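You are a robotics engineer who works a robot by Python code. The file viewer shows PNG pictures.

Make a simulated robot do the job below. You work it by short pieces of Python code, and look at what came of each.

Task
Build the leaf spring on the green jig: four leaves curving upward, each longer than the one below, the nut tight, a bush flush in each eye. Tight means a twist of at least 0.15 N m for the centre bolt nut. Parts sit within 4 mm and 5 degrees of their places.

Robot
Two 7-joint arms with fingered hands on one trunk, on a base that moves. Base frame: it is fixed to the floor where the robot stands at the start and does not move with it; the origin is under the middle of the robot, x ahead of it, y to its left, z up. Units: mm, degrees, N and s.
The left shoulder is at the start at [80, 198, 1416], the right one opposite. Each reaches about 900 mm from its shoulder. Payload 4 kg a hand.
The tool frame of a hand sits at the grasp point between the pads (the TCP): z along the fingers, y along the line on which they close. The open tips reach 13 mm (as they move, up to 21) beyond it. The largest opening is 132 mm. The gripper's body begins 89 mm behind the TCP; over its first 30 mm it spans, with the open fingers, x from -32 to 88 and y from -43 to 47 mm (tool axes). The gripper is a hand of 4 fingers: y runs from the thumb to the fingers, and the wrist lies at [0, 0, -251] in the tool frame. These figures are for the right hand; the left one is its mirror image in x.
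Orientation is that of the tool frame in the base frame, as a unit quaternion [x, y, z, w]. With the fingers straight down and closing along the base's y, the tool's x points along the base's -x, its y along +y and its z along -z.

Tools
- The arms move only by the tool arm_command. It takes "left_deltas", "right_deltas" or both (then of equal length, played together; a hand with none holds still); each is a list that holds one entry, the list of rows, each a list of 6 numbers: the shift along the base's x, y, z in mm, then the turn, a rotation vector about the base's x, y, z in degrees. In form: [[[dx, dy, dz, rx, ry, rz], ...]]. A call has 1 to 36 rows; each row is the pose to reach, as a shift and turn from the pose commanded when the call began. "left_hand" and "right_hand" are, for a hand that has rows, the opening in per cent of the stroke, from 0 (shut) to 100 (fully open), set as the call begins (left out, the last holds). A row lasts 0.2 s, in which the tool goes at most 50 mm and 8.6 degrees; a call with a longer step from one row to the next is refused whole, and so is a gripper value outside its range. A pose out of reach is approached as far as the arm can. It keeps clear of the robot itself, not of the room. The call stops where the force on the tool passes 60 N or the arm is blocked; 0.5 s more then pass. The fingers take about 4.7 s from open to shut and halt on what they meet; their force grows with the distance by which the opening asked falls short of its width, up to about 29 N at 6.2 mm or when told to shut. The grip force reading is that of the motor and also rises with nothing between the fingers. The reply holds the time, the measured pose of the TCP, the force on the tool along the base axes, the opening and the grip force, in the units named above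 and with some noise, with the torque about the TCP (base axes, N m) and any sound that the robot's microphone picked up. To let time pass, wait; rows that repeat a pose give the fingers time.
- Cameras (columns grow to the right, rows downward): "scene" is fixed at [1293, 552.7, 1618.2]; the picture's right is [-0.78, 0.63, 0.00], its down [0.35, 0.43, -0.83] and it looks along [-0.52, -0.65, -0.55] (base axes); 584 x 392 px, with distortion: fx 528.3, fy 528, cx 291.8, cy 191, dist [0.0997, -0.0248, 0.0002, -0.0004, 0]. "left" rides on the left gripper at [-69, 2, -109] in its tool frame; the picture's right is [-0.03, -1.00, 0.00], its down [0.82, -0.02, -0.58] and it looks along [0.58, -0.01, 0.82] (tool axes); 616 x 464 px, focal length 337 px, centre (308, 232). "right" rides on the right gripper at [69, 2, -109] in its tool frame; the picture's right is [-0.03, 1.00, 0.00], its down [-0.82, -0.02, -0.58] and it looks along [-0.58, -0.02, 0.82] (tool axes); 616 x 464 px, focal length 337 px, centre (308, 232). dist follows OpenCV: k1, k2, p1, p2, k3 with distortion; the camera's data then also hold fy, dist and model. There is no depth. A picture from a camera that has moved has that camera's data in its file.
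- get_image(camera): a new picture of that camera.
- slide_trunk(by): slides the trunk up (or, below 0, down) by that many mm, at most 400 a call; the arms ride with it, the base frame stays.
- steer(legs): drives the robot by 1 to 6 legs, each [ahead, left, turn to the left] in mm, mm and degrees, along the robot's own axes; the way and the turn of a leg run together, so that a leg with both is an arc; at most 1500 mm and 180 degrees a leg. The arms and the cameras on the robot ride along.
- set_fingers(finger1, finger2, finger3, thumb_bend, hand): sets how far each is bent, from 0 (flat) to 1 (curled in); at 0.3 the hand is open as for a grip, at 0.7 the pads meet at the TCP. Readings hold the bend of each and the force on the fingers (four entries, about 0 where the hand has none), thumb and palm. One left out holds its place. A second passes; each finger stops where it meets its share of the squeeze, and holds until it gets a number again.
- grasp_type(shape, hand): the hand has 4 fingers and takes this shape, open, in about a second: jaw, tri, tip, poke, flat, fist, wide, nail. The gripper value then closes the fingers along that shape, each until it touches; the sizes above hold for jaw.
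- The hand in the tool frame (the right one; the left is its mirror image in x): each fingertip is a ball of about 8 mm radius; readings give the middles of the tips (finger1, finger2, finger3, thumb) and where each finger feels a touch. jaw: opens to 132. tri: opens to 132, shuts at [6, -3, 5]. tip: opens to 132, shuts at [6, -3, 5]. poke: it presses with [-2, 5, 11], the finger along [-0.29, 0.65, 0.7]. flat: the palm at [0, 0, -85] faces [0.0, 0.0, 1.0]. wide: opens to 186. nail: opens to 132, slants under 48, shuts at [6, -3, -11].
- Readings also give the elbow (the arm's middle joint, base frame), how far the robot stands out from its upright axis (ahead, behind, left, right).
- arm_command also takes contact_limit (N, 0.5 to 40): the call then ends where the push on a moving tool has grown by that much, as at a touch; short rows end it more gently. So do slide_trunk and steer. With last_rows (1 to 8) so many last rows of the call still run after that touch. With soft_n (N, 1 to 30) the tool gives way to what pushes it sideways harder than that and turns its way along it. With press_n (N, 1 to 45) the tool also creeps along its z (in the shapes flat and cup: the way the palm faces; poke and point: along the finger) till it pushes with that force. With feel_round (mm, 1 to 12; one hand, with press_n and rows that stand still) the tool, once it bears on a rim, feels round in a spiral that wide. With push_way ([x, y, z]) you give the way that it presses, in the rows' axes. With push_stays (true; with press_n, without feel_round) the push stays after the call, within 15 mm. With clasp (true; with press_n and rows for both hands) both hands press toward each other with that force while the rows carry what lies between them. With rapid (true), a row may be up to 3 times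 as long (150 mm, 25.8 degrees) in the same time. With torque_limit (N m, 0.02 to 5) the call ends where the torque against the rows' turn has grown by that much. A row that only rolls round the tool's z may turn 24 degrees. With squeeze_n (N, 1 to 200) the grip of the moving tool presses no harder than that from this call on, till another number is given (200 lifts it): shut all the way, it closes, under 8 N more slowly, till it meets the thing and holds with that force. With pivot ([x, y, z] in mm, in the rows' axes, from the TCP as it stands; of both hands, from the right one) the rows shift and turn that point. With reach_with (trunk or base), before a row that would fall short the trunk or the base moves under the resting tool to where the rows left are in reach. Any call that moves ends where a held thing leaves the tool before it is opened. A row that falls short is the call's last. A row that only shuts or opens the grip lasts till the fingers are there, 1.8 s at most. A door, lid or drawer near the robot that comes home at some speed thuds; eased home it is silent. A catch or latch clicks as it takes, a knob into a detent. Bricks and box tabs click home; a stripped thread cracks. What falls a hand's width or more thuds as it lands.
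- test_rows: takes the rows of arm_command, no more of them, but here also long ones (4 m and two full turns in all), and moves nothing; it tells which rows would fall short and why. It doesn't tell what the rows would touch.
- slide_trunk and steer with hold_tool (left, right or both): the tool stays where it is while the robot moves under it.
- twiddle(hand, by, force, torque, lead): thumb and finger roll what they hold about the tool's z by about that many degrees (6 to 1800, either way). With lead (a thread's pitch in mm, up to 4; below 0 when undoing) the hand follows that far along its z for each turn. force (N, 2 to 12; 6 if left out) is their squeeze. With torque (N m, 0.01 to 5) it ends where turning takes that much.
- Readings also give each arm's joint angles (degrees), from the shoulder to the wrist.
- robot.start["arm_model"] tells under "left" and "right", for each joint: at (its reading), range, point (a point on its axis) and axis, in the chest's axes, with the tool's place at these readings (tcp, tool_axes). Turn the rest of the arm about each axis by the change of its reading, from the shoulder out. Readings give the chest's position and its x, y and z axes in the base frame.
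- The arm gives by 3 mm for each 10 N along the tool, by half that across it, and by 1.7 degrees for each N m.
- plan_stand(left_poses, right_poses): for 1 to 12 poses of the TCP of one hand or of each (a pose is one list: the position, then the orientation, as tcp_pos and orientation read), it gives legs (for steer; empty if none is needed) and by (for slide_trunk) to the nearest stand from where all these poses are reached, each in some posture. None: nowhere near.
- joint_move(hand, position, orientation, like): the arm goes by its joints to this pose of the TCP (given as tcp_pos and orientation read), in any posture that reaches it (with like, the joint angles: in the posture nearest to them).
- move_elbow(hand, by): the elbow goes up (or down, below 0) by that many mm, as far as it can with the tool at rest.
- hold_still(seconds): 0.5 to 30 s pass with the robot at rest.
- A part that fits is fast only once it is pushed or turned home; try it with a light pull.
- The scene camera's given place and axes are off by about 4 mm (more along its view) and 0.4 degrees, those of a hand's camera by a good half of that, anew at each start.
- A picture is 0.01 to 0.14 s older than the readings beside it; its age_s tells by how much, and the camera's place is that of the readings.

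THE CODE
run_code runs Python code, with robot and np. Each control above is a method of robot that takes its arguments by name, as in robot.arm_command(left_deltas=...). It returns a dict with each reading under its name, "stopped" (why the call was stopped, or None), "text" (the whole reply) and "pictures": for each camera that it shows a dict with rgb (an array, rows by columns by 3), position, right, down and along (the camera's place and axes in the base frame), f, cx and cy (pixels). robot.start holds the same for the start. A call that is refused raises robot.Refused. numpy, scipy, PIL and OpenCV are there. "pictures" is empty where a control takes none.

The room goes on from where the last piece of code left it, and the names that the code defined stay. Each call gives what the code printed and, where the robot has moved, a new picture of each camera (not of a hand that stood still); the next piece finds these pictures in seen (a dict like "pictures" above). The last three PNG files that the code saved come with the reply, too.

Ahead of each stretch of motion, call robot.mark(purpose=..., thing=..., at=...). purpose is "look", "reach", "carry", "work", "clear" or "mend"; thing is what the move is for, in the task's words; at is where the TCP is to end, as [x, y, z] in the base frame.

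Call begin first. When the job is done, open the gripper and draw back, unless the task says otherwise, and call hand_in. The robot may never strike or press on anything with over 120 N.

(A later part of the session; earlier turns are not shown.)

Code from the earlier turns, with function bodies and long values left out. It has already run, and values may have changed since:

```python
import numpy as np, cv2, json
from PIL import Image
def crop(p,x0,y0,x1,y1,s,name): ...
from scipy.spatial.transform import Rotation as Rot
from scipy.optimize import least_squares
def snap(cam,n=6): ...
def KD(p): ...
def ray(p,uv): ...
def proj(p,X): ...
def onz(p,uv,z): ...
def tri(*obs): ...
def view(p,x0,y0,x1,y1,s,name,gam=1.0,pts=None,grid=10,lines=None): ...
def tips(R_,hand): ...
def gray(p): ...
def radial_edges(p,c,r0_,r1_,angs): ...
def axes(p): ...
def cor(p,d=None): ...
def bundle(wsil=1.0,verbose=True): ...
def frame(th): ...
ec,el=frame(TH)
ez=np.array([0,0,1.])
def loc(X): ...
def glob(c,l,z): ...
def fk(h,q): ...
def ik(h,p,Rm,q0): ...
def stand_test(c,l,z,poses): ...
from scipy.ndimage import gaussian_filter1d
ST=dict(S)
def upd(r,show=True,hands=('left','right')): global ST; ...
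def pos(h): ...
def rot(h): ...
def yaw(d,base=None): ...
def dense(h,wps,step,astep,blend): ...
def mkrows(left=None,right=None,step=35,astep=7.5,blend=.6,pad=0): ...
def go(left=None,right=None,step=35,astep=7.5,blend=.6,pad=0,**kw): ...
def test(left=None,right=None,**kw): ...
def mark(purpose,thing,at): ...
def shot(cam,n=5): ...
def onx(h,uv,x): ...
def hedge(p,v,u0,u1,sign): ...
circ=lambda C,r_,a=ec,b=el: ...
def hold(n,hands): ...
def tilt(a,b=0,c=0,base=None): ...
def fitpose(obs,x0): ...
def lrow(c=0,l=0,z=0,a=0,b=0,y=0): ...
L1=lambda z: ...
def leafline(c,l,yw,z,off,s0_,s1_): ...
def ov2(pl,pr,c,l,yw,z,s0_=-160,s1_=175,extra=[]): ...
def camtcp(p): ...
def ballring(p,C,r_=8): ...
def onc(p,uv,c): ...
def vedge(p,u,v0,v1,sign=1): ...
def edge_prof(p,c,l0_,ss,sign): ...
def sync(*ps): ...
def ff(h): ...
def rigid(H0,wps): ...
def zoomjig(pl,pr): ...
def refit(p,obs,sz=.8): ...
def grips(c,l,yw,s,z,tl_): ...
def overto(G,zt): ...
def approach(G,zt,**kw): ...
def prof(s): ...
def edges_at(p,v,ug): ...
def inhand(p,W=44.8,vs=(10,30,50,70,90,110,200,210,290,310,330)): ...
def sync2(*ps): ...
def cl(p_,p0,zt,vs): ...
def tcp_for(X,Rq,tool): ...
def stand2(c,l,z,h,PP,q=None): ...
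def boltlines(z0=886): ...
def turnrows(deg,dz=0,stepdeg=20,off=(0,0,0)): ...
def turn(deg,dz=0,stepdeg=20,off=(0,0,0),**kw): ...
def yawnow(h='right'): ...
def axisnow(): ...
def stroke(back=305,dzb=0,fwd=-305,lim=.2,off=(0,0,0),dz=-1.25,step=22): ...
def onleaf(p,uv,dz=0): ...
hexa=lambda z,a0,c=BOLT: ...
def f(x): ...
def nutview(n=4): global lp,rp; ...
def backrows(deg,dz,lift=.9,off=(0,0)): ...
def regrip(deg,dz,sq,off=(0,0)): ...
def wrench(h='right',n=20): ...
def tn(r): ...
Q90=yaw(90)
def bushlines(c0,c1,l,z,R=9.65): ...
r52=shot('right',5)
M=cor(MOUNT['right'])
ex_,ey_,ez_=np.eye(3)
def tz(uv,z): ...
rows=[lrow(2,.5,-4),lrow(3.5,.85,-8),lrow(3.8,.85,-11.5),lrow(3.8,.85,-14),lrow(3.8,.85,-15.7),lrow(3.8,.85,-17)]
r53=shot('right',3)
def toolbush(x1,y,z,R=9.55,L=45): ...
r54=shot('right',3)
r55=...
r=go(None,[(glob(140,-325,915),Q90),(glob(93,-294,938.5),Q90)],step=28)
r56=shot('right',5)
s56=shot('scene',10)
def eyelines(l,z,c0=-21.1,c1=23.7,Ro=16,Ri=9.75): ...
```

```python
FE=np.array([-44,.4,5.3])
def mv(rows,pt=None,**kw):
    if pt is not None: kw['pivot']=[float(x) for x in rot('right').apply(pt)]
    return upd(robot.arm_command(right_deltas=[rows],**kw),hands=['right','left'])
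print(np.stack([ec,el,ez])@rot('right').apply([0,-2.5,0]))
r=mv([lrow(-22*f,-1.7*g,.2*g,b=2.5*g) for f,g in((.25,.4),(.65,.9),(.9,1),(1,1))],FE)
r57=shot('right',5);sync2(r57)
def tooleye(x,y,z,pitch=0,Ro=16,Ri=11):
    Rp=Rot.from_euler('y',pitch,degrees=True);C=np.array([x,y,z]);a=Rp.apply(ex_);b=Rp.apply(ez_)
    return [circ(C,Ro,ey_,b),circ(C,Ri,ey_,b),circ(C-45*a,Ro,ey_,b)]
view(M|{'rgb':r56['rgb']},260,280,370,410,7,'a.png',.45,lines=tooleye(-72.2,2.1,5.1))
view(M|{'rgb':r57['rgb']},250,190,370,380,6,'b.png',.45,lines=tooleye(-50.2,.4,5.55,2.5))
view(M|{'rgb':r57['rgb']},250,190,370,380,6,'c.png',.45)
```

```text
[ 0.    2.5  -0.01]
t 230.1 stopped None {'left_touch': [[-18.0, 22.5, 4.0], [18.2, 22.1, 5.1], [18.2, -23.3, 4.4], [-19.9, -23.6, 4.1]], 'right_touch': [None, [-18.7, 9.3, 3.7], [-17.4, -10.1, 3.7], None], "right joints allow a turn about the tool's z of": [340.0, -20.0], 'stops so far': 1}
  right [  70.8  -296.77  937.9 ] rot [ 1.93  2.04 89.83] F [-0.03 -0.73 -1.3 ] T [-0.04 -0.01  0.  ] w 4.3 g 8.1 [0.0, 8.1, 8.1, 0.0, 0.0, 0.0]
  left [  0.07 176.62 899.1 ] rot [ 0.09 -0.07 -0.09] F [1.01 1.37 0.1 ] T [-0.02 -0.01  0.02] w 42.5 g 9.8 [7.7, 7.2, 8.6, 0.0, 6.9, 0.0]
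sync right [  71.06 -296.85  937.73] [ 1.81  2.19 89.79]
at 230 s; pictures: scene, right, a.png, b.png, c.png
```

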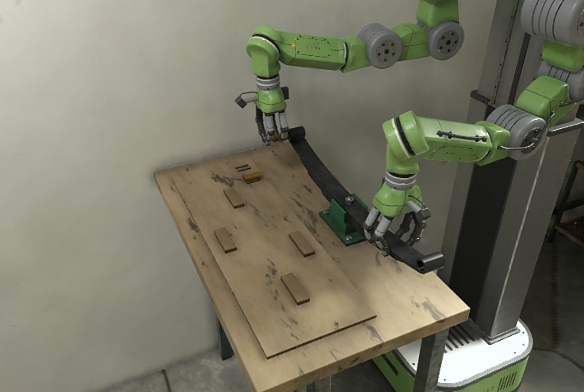

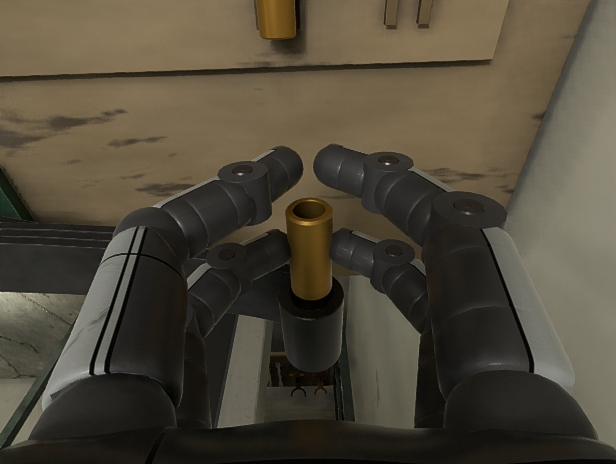

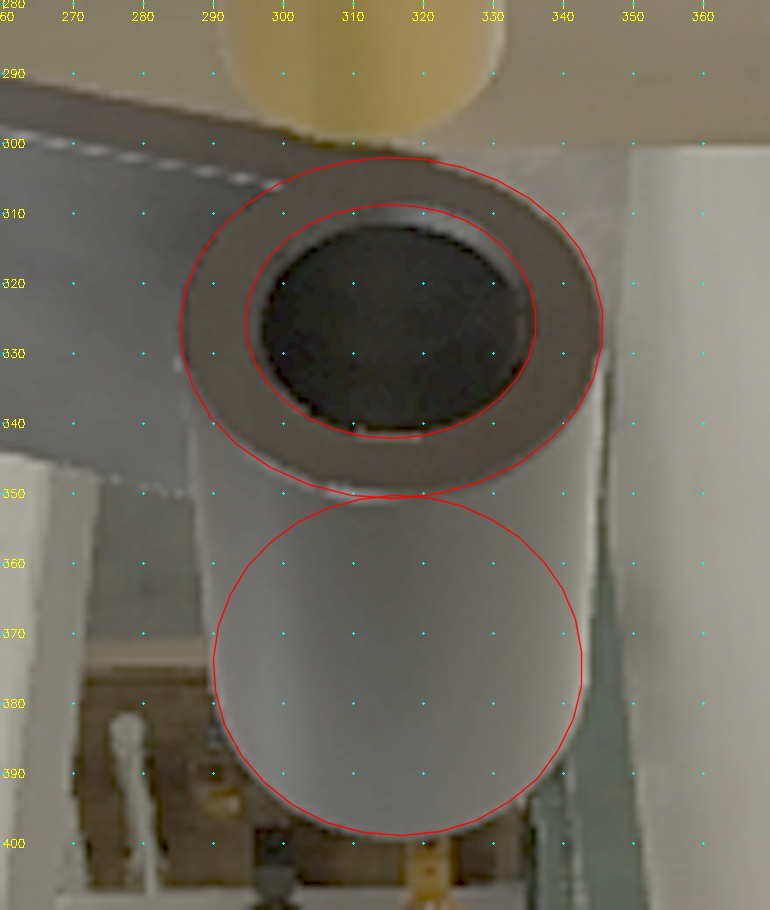

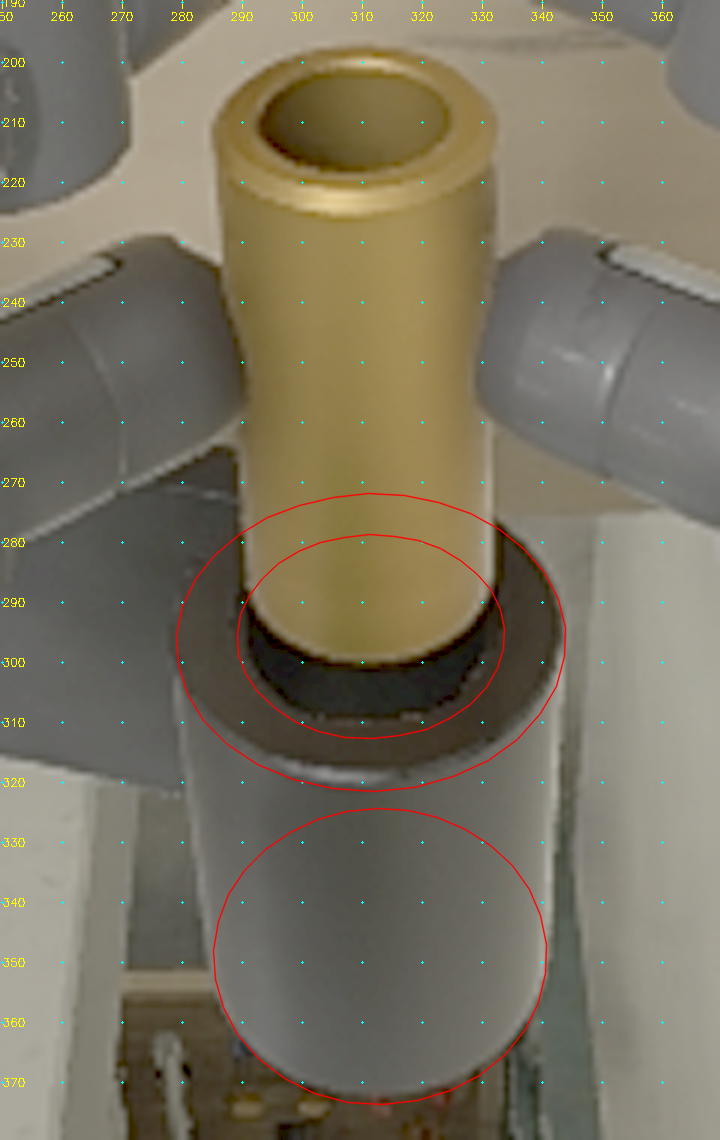

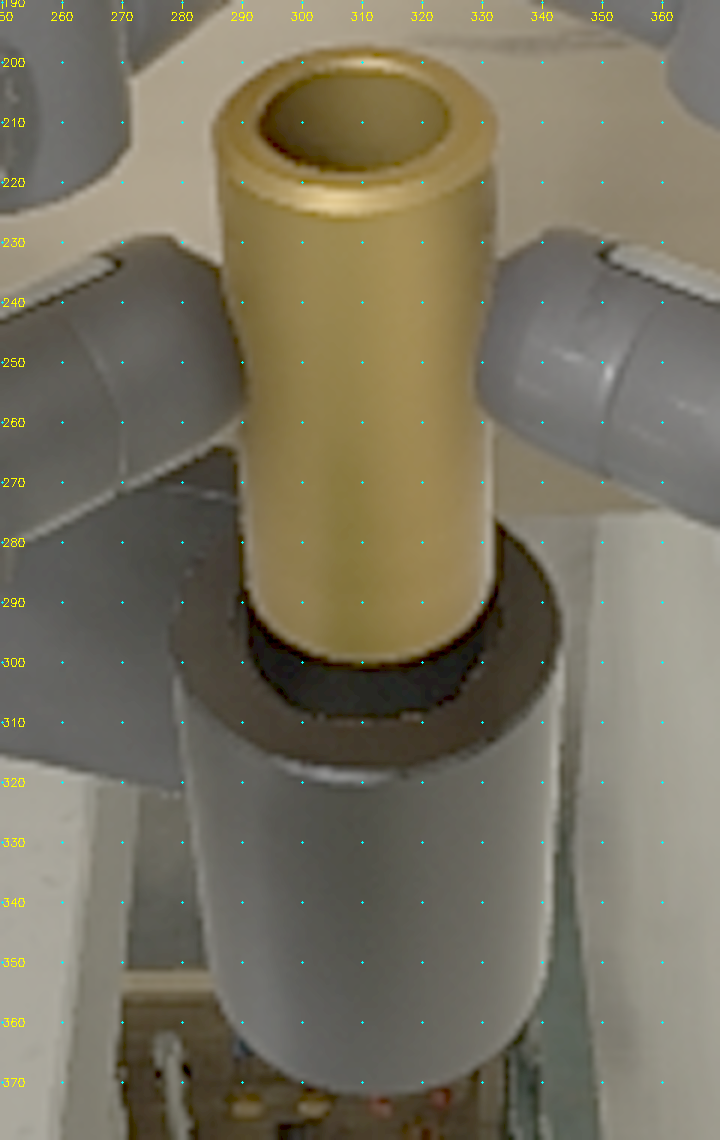

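```python
mark('carry','bush',glob(50,-296,937))
r=mv([lrow(-c,.3,-.7) for c in(2,4.5,7,9.5,12,15,18,21)],contact_limit=4)
r58=shot('right',4);sync2(r58)
view(M|{'rgb':r58['rgb']},250,180,370,370,6,'b.png',.45,lines=tooleye(-28.4,.4,4.6,2.5))
```

```text
t 231.6 stopped stopped in row 5 (right hand): the force on the tool changed by as much as was asked; the commanded pose now lies on the row's line, as far along as the tool got {'left_touch': [[-18.7, 22.0, 4.1], [17.6, 21.7, 4.5], [18.0, -22.5, 4.7], [-18.0, -23.1, 4.1]], 'right_touch': [None, [-17.8, 9.4, 4.4], [-18.7, -9.4, 4.6], None], "right joints allow a turn about the tool's z of": [340.0, -20.0], 'stops so far': 1, 'stopped in row 5 (right hand)': "the force on the tool changed by as much as was asked; the commanded pose now lies on the row's line, as far along as the tool got"}
  right [  65.18 -296.47  938.7 ] rot [ 1.93  2.04 89.83] F [ 3.12 -1.   -0.1 ] T [ 0.02 -0.01  0.  ] w 4.3 g 8.7 [0.0, 8.2, 8.8, 0.0, 0.1, 0.0]
  left [  0.56 176.74 899.  ] rot [ 0.09 -0.07 -0.09] F [ 1.63  2.24 -0.7 ] T [-0.01 -0.02  0.05] w 42.7 g 10.3 [7.2, 7.7, 8.5, 0.0, 7.0, 0.0]
sync right [  64.98 -295.98  938.68] [ 1.87  2.25 89.73]
at 232 s; pictures: scene, right, b.png
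```

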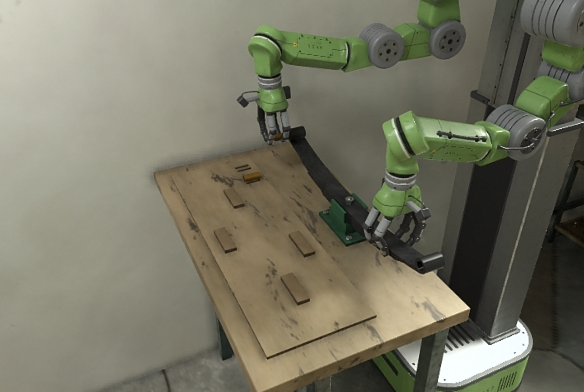

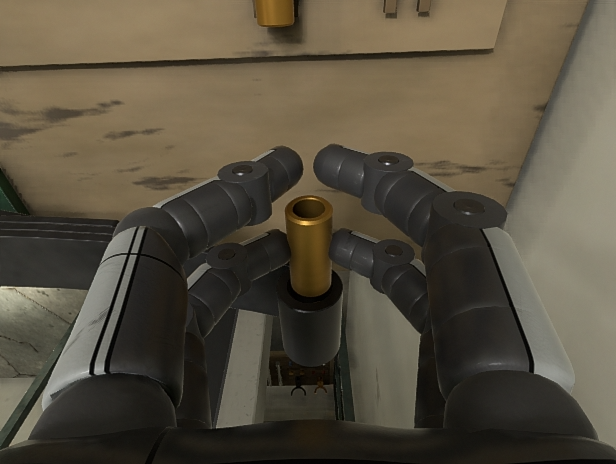

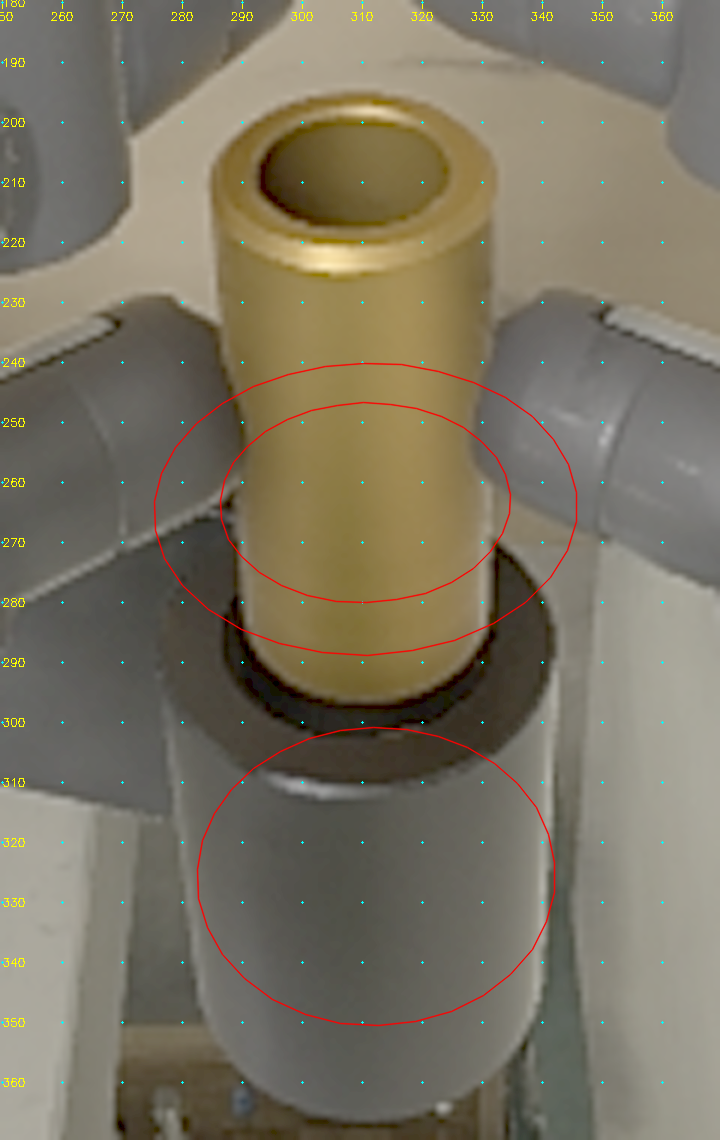

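```python
FE=np.array([-43.3,.4,7.])
rows=[lrow(1.5,.3,1.0,b=1),lrow(1.5,.6,2.9,b=2.5)]+[lrow(-c,.6,z,b=2.5) for c,z in((0,2.9),(2,2.9),(4,2.8),(6.5,2.5),(9.5,2.3),(12.5,2.3),(15,2.3))]
r=mv(rows,FE,contact_limit=5)
r59=shot('right',4);sync2(r59)
view(M|{'rgb':r59['rgb']},250,180,370,370,6,'b.png',.45,lines=tooleye(-28.4,.4,5,4.7,15.75,10.75))
```

```text
t 233.6 stopped stopped in row 8 (right hand): the force on the tool changed by as much as was asked; the commanded pose now lies on the row's line, as far along as the tool got {'left_touch': [[-17.7, 21.6, 4.0], [17.9, 22.1, 5.4], [18.0, -22.6, 3.3], [-18.0, -23.4, 5.0]], 'right_touch': [None, [-18.2, 9.3, 2.2], [-17.9, -8.6, 3.0], None], "right joints allow a turn about the tool's z of": [340.0, -20.0], 'stops so far': 1, 'stopped in row 8 (right hand)': "the force on the tool changed by as much as was asked; the commanded pose now lies on the row's line, as far along as the tool got"}
  right [  60.89 -296.15  938.1 ] rot [ 3.97  4.   89.77] F [ 2.32 -0.68  1.2 ] T [-0.02  0.01  0.04] w 4.3 g 8.6 [0.0, 8.6, 8.3, 0.1, 0.0, 0.0]
  left [  0.56 176.74 899.  ] rot [ 0.09 -0.07  0.  ] F [ 1.61  2.75 -0.2 ] T [-0.01 -0.02  0.07] w 42.3 g 10.1 [7.3, 7.4, 8.7, 0.1, 7.1, 0.0]
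sync right [  60.23 -295.93  938.03] [ 4.    4.12 89.68]
at 234 s; pictures: scene, right, b.png
```

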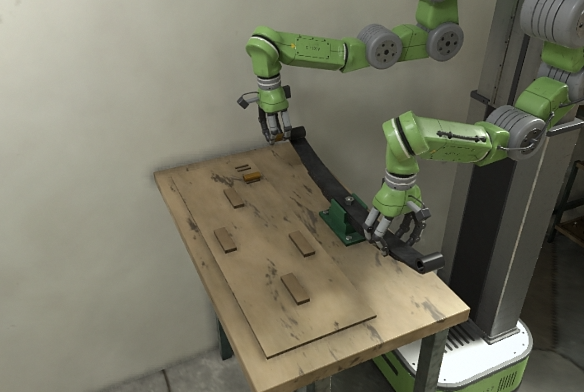

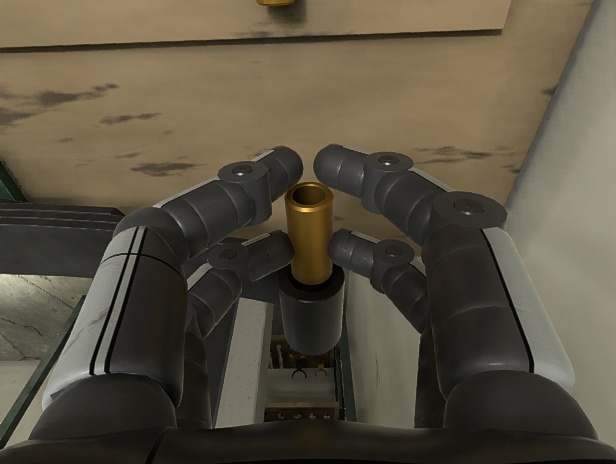

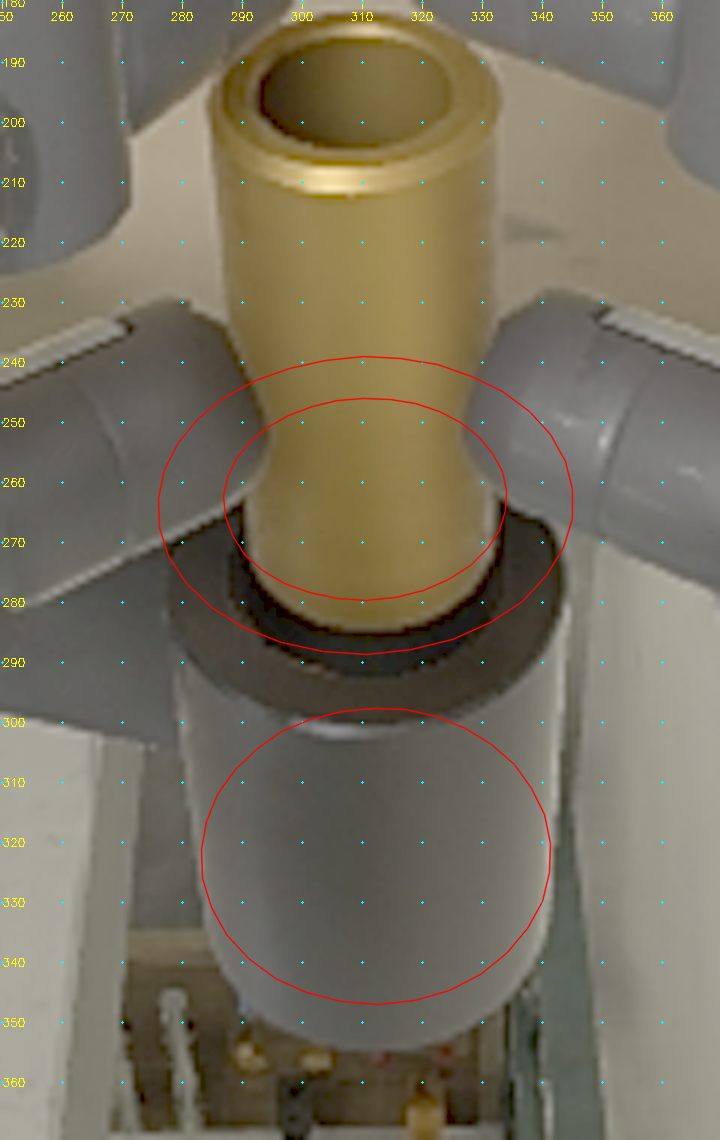

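```python
print(ST['right_fingertips'],ST['right_bend'],r58['st']['right_fingertips'])
r60=shot('right',12);s60=shot('scene',16)
def crop(p,x0,y0,x1,y1,s,g):
    view(M|{'rgb':p['rgb']},x0,y0,x1,y1,s,'t.png',g,grid=5);return np.array(Image.open('t.png'))
A=np.hstack([crop(p,272,255,348,325,10,.4) for p in(r58,r60)])
B=np.hstack([crop(p,278,175,340,235,10,.6) for p in(r57,r58,r60)])
view(cor(s60),260,115,315,155,18,'c.png',.55,grid=5)
Image.fromarray(A).save('a.png');Image.fromarray(B).save('b.png')
print(np.abs(r60['rgb'].astype(int)-r59['rgb'])[180:300,280:340].mean())
```

```text
[[18.3, 10.4, 5.2], [-18.1, 15.6, 3.2], [-18.0, -14.2, 2.1], [17.9, -10.2, 5.7]] [0.69, 0.67, 0.67, 0.69] [[18.3, 10.4, 5.2], [-18.1, 15.6, 3.2], [-18.5, -14.5, 2.7], [17.9, -10.2, 5.7]]
1.2448611111111112
at 234 s; pictures: c.png, a.png, b.png
```

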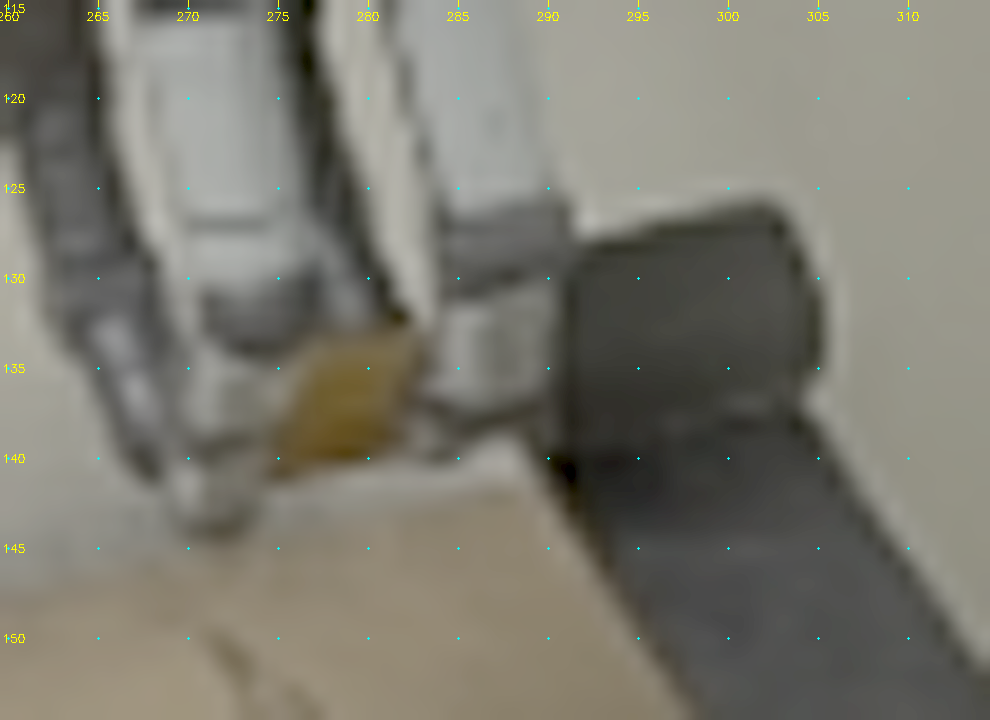

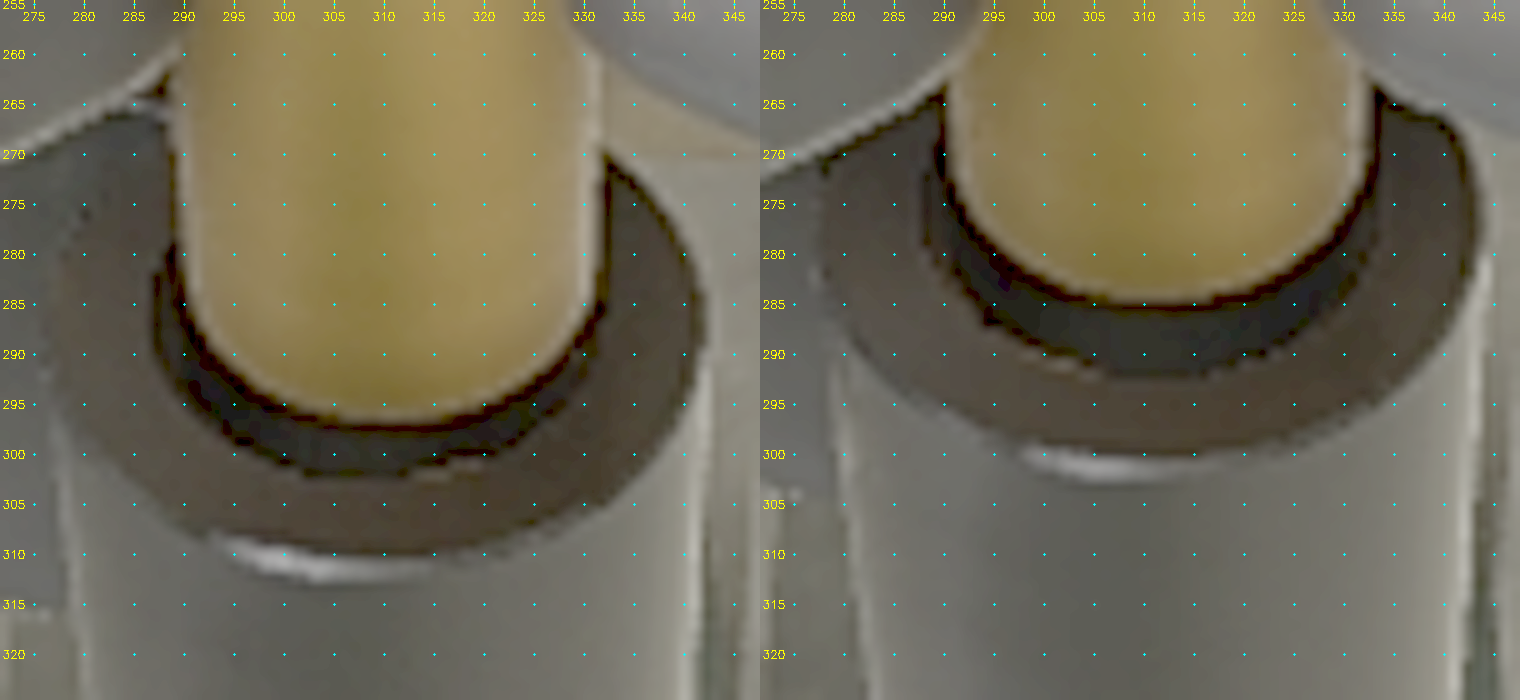

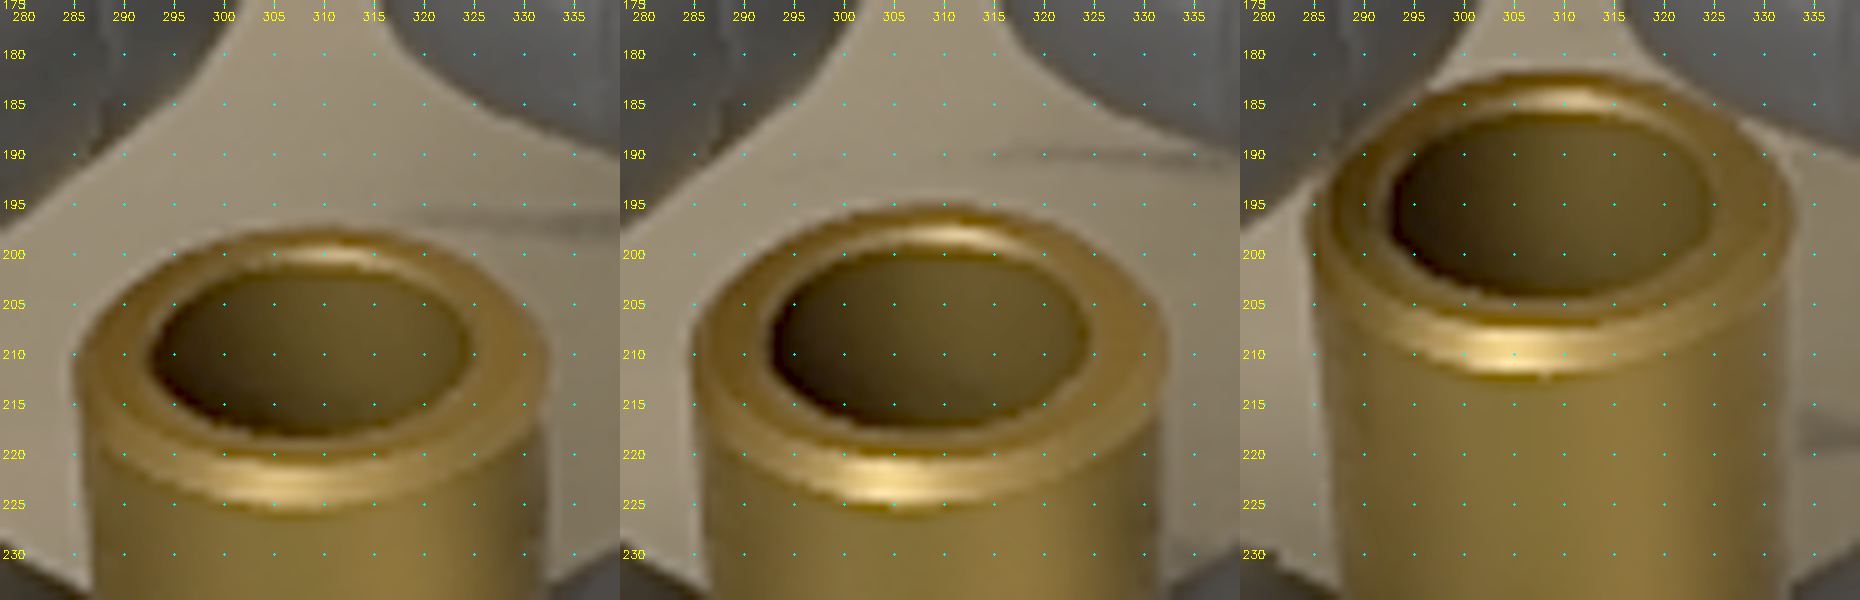

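```python
from scipy.ndimage import map_coordinates
CP=M['position']
def frame(pitch,yw):
    Rp=Rot.from_euler('zy',[yw,pitch],degrees=True);return Rp.apply(ex_),Rp.apply(ey_),Rp.apply(ez_)
def arc(C,R,b,c,a0,a1,n): # angle 0 = top (-z), 90 = +y
    t=np.radians(np.linspace(a0,a1,n))[:,None];return C+R*(np.sin(t)*b-np.cos(t)*c)
def sil(C,a,R,s0,s1,sg,n):
    d=CP-C;d=d-(d@a)*a;D=np.linalg.norm(d);u=d/D;w=np.cross(a,u);w*=np.sign(w[1])*sg
    off=R*(R/D*u+np.sqrt(1-(R/D)**2)*w);return C+off+np.linspace(s0,s1,n)[:,None]*a
def bushcurves(q,D):
    x,y,z,p,yw=q;R,L,rb,ch=D;a,b,c=frame(p,yw);C=np.array([x,y,z]) # C = nose centre
    Cr=C+L*a;sp=-18-x
    return [arc(Cr-.6*a,rb,b,c,-180,180,40),arc(C+ch*a,R,b,c,-75,75,20),arc(Cr,R-ch,b,c,150,210,9)]+[sil(C,a,R,s0,s1,sg,12) for sg in(-1,1) for s0,s1 in((2,max(5,sp-15)),(min(L-6,sp+10),L-2))]
def eyecurves(q,D):
    x,y,z,p,yw=q;Ro,L,Rc,ch=D;a,b,c=frame(p,yw);C=np.array([x,y,z])
    return [arc(C,Rc,b,c,-55,55,16),arc(C,Ro-ch,b,c,-60,60,20),arc(C-(L-ch)*a,Ro,b,c,-70,70,20),sil(C,a,Ro,-40,-22,-1,10),sil(C,a,Ro,-40,-10,1,14)]
def snapedges(img,curves,w=1.5):
    g=(img.astype(float)/255)**.6;out=[]
    for Cv in curves:
        uv=proj(M,Cv);t=np.gradient(uv,axis=0);t/=np.linalg.norm(t,axis=1)[:,None];n=np.c_[-t[:,1],t[:,0]]
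        s=np.arange(-w-1,w+1.01,.1);P=uv[:,None]+s[None,:,None]*n[:,None]
        v=sum(np.stack([map_coordinates(g[...,k],[(P+d*t[:,None])[...,1],(P+d*t[:,None])[...,0]],order=1) for k in range(3)],-1) for d in(-1,0,1))/3
        dv=np.linalg.norm(gaussian_filter1d(v,5,axis=1,order=1),axis=2)[:,10:-10];k=dv.argmax(1);ss=s[10:-10][k]
        ok=(k>0)&(k<dv.shape[1]-1);out.append((uv+ss[:,None]*n,n,ok*1.))
    return out
def resid(curves,E): return np.concatenate([((proj(M,Cv)-e)*n).sum(1)*ok for Cv,(e,n,ok) in zip(curves,E)])
def fitmulti(pics,fn,qs,D,prior,it=3):
    qs=np.array(qs,float);D=np.array(D,float);n=len(pics)
    for i in range(it):
        Es=[snapedges(p['rgb'],fn(q,D),1.5 if i==0 else 1.0) for p,q in zip(pics,qs)]
        def f(v):
            Q=v[:5*n].reshape(n,5);DD=v[5*n:];return np.r_[np.concatenate([resid(fn(q,DD),E) for q,E in zip(Q,Es)])/.25,prior(Q,DD)]
        o=least_squares(f,np.r_[qs.ravel(),D],loss='soft_l1');qs=o.x[:5*n].reshape(n,5);D=o.x[5*n:]
    print('rms',np.sqrt(np.mean(o.fun**2))*.25);return qs,D
BP=[r52,r53,r54,r55,r56,r57,r58,r60]
q0=[[-39.4,-.7,22,0,0],[-44,.7,5,0,0],[-44,.4,5,1.5,0],[-44,.4,5.3,2.5,0],[-44,.4,5.3,2.5,0],[-44,.4,5.3,2.5,0],[-43.9,.2,6,3.7,0],[-38.2,.8,8.5,5.7,0]]
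qb,Db=fitmulti(BP,bushcurves,q0,[9.62,44.8,6.35,1.0],lambda Q,D:np.r_[(Q[1,3]+.15)/.01,(Q[0,3]+.15)/.01,(D[0]-9.62)/.003,(D[3]-1)/.02])
print(qb,Db)
EP=[r56,r57,r58,r60]
q0=[[-72.2,2.1,5.1,0,0],[-49.4,.2,6.2,2.5,0],[-44.9,-.3,5.3,2.5,0],[-38.4,.5,6.7,5,0]]
qe,De=fitmulti(EP,eyecurves,q0,[16,45,10.8,.8],lambda Q,D:np.r_[(Q[:,3]-[-.15,2.55,2.6,5.15])/.02,(D[0]-16)/.003])
print(qe,De)
view(M|{'rgb':r60['rgb']},265,175,355,360,7,'a.png',.45,lines=bushcurves(qb[-1],Db)+eyecurves(qe[-1],De))
```

```text
rms 0.3007398717635071
[[-38.2   -0.71  20.9   -0.15  -0.24]
 [-42.94   0.98   4.12  -0.15  -0.59]
 [-42.9    0.43   3.4    0.61  -0.17]
 [-43.42   0.6    4.73   1.66  -0.23]
 [-43.34   0.48   4.45   1.64  -0.2 ]
 [-43.19   0.45   4.18   1.58  -0.16]
 [-43.2    0.25   6.91   5.88  -0.21]
 [-35.97   0.78   7.89   9.05  -0.13]] [ 9.62 44.66  6.37  1.27]
rms 0.2611362858529225
[[-68.46   2.33   2.79  -0.15   0.28]
 [-45.32   0.29   3.19   2.55   0.16]
 [-41.05  -0.34   3.75   2.6    0.19]
 [-35.55   0.53   5.1    5.15   0.35]] [16.   44.85 11.17  0.1 ]
at 234 s; pictures: a.png
```

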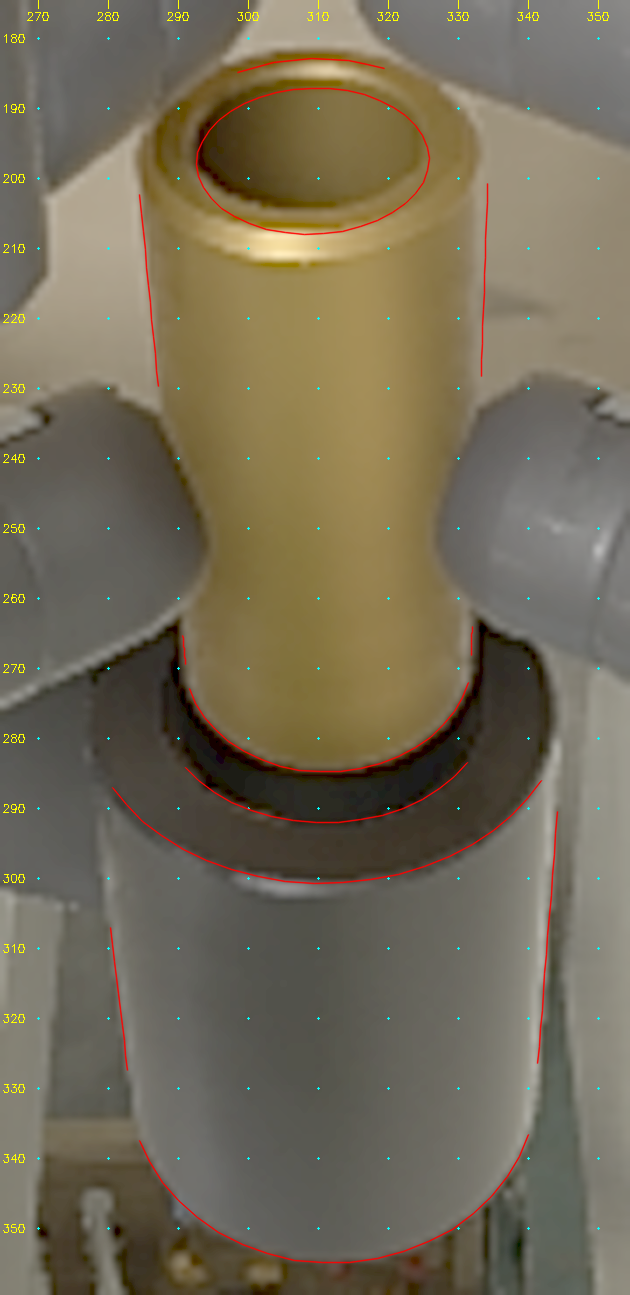

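```python
r=upd(robot.hold_still(seconds=.6),hands=['right']);Bm=np.stack([ec,el,ez]);print(Bm@r['right_mean force'],Bm@r['left_mean force'],r['right_fingertips'])
r61=shot('right',8)
A=np.hstack([crop(p,272,175,348,310,7,.45) for p in(r57,r60,r61)]);Image.fromarray(A).save('a.png')
```

```text
t 234.2 stopped None {'left_mean force': [1.65, 2.13, -0.37], 'left_touch': [[-18.3, 22.5, 3.7], [18.4, 21.9, 6.1], [18.5, -23.6, 3.3], [-18.3, -22.4, 4.5]], 'right_mean force': [1.8, -1.35, 0.9], 'right_touch': [None, [-18.3, 8.6, 4.2], [-18.2, -9.4, 3.3], None], 'stops so far': 1}
  right [  59.59 -295.43  937.2 ] rot [ 3.87  4.08 89.77] F [ 2.99 -1.34  0.1 ] T [-0.01  0.03  0.  ] w 4.3 g 8.8 [0.0, 9.3, 8.0, 0.0, 0.1, 0.1]
[ 2.06 -0.9   0.9 ] [ 1.11  2.45 -0.37] [[18.3, 10.4, 5.2], [-18.1, 15.6, 3.2], [-18.0, -14.2, 2.1], [17.9, -10.2, 5.7]]
at 234 s; pictures: scene, t.png, a.png
```

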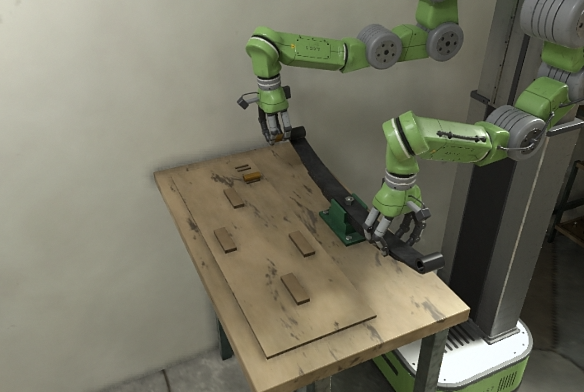

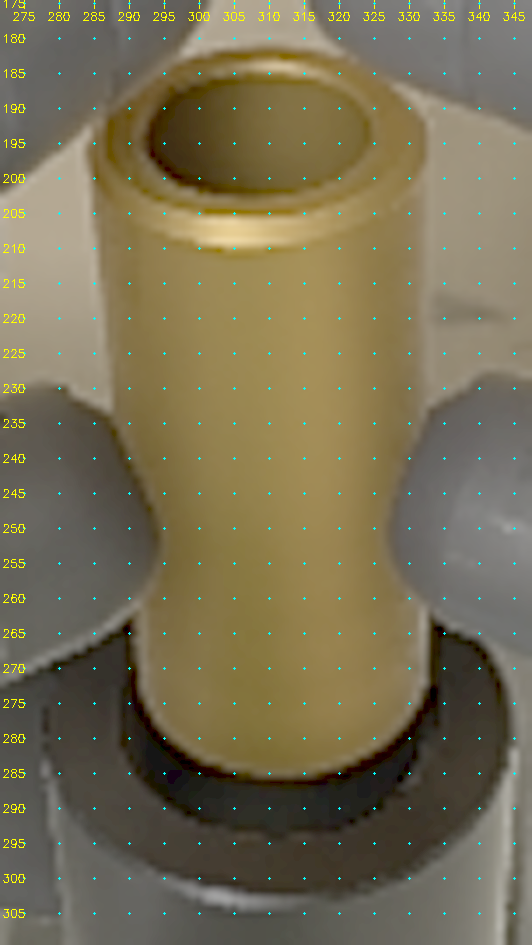

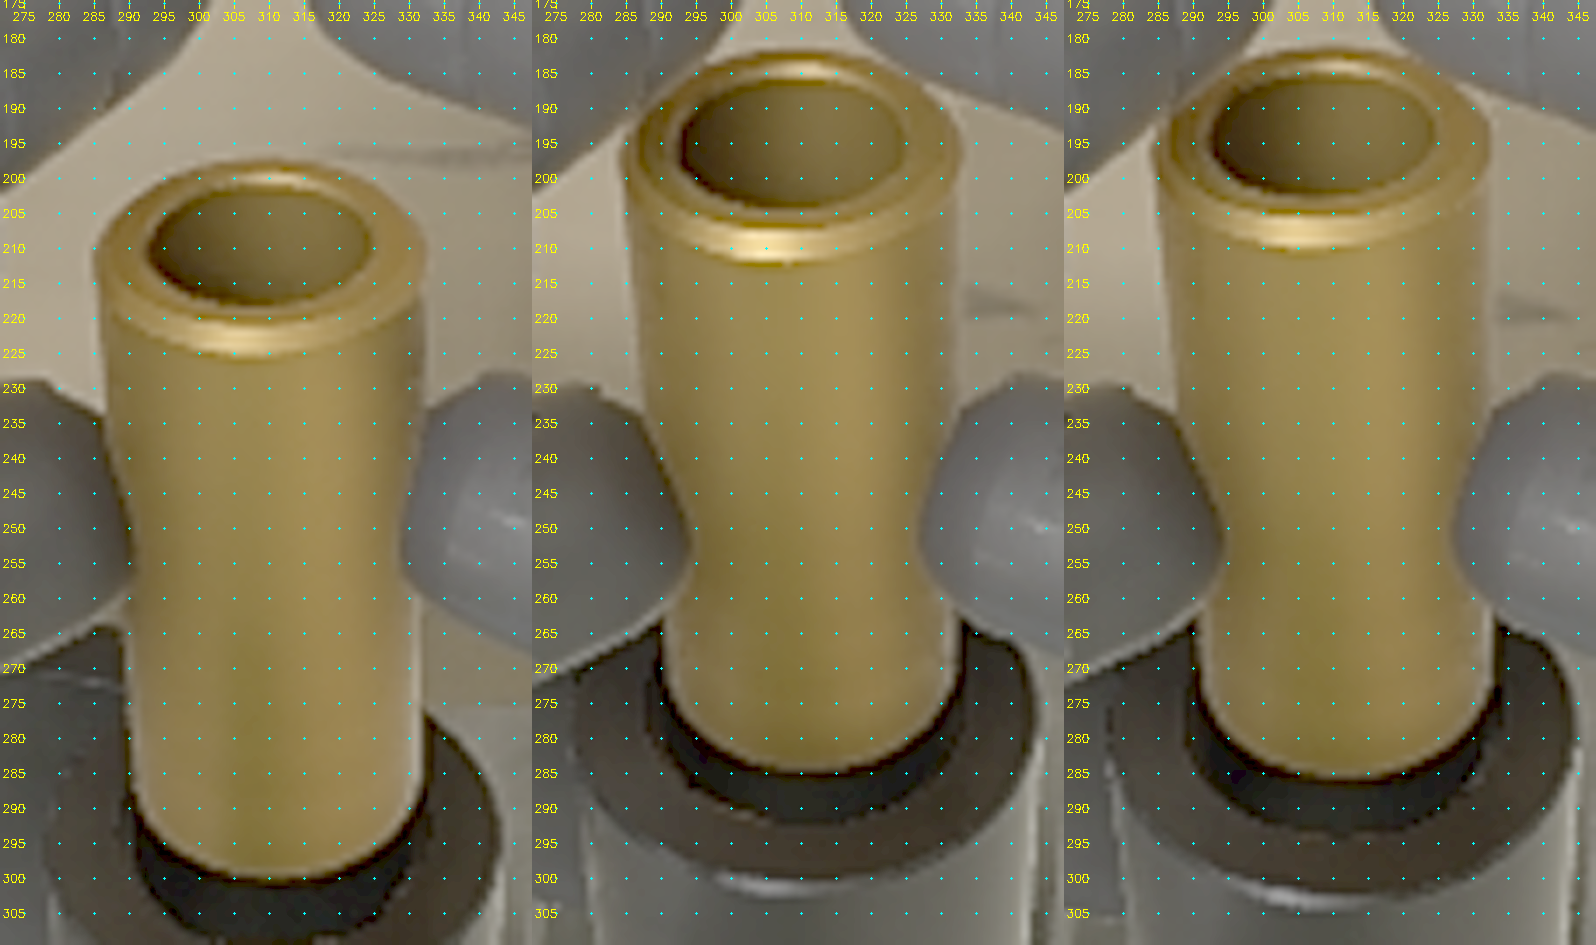

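```python
FE=np.array([-37.5,.6,7.])
mark('mend','bush',glob(52,-296,940))
r=mv([lrow(1.5),lrow(3,0,.6),lrow(3,0,2.2,b=-2)],FE)
r62=shot('right',6)
A=np.hstack([crop(p,272,175,348,320,7,.45) for p in(r61,r62)]);Image.fromarray(A).save('a.png')
import os;os.remove('t.png')
```

```text
t 235.4 stopped None {'left_touch': [[-17.5, 22.2, 4.1], [18.3, 22.6, 4.8], [18.0, -23.0, 4.3], [-17.7, -22.8, 3.6]], 'right_touch': [None, [-17.7, 8.4, 4.1], [-18.4, -9.5, 3.8], None], "right joints allow a turn about the tool's z of": [340.0, -20.0], 'stops so far': 1}
  right [  61.9  -294.78  940.4 ] rot [ 2.59  2.66 89.69] F [-0.88 -0.21 -0.8 ] T [-0.01 -0.02 -0.01] w 4.3 g 7.4 [0.0, 7.6, 7.6, 0.0, 0.0, 0.0]
  left [  0.34 176.79 899.1 ] rot [ 0.09 -0.07  0.  ] F [-0.5   2.96 -0.4 ] T [ 0.01 -0.01  0.05] w 42.5 g 10.3 [7.8, 7.7, 8.3, 0.0, 6.8, 0.0]
at 235 s; pictures: scene, right, a.png
```

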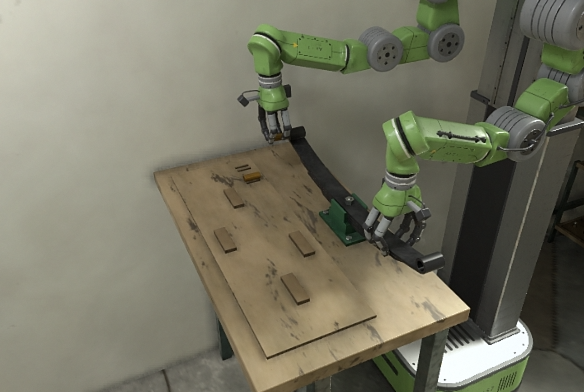

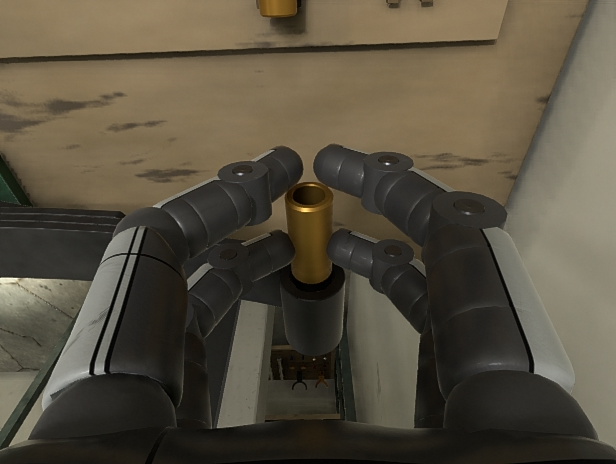

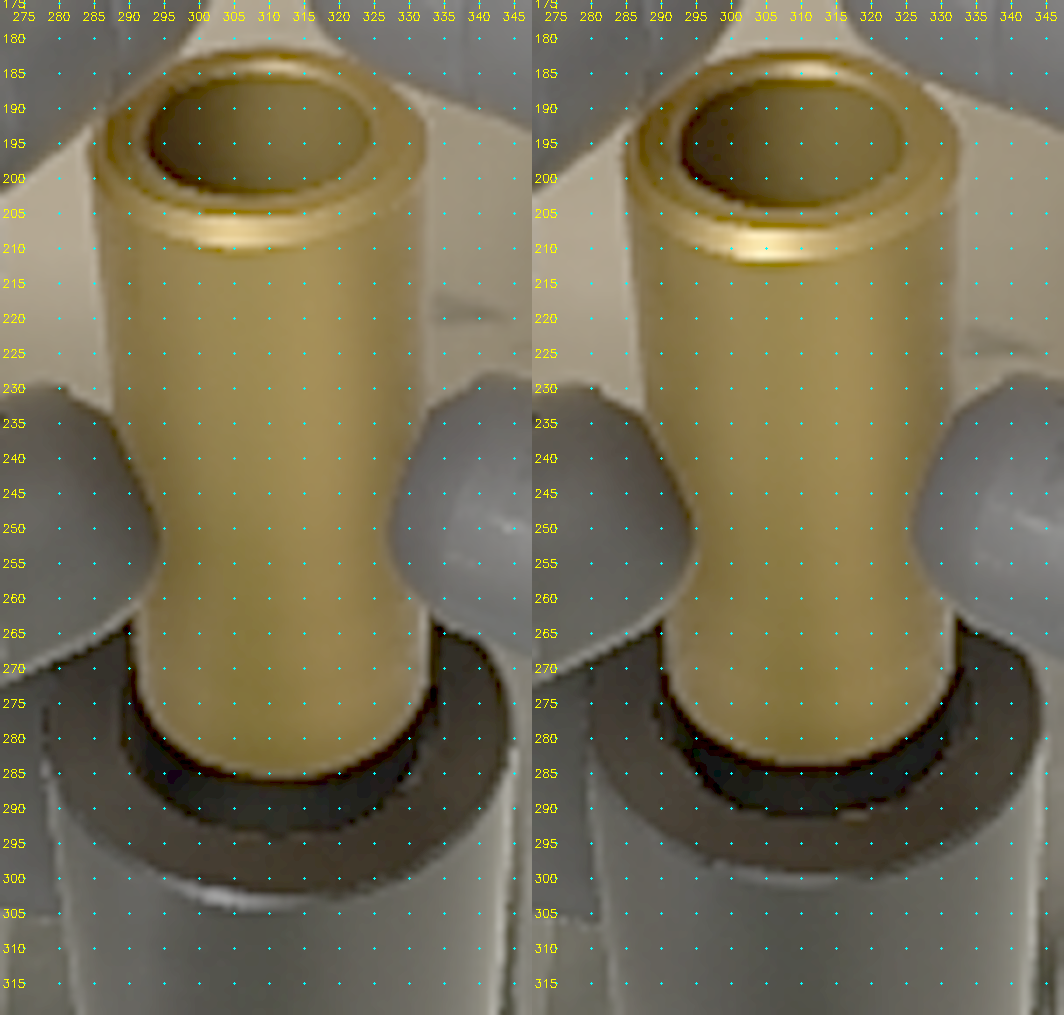

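```python
FE=np.array([-37,.6,8.])
r=mv([lrow(0,-.45,1.5,b=2.5)]*2+[lrow(-c,-.45,1.5,b=2.5) for c in(1,2,3,4,5,6.5,8,10,12)],FE,contact_limit=2)
r63=shot('right',6)
A=np.hstack([crop(p,272,175,348,320,7,.45) for p in(r62,r63)]);Image.fromarray(A).save('a.png');os.remove('t.png')
```

```text
t 237.6 stopped stopped in row 9 (right hand): the force on the tool changed by as much as was asked; the commanded pose now lies on the row's line, as far along as the tool got {'left_touch': [[-18.7, 22.3, 4.2], [17.4, 21.5, 5.3], [19.1, -23.3, 4.5], [-17.9, -23.1, 4.7]], "right joints allow a turn about the tool's z of": [340.0, -20.0], 'stops so far': 1, 'stopped in row 9 (right hand)': "the force on the tool changed by as much as was asked; the commanded pose now lies on the row's line, as far along as the tool got"}
  right [  58.25 -295.44  943.9 ] rot [ 4.23  4.12 89.65] F [2.51 0.7  2.5 ] T [ 0.01  0.02 -0.02] w 4.3 g 0.0 [0.0, 0.0, 0.0, 0.1, 0.1, 0.0]
  left [  0.97 176.74 897.6 ] rot [ 0.09 -0.07 -0.09] F [2.03 1.82 0.6 ] T [-0.   -0.04  0.06] w 42.1 g 10.4 [7.2, 7.5, 8.7, 0.0, 7.1, 0.0]
at 238 s; pictures: scene, right, a.png
```

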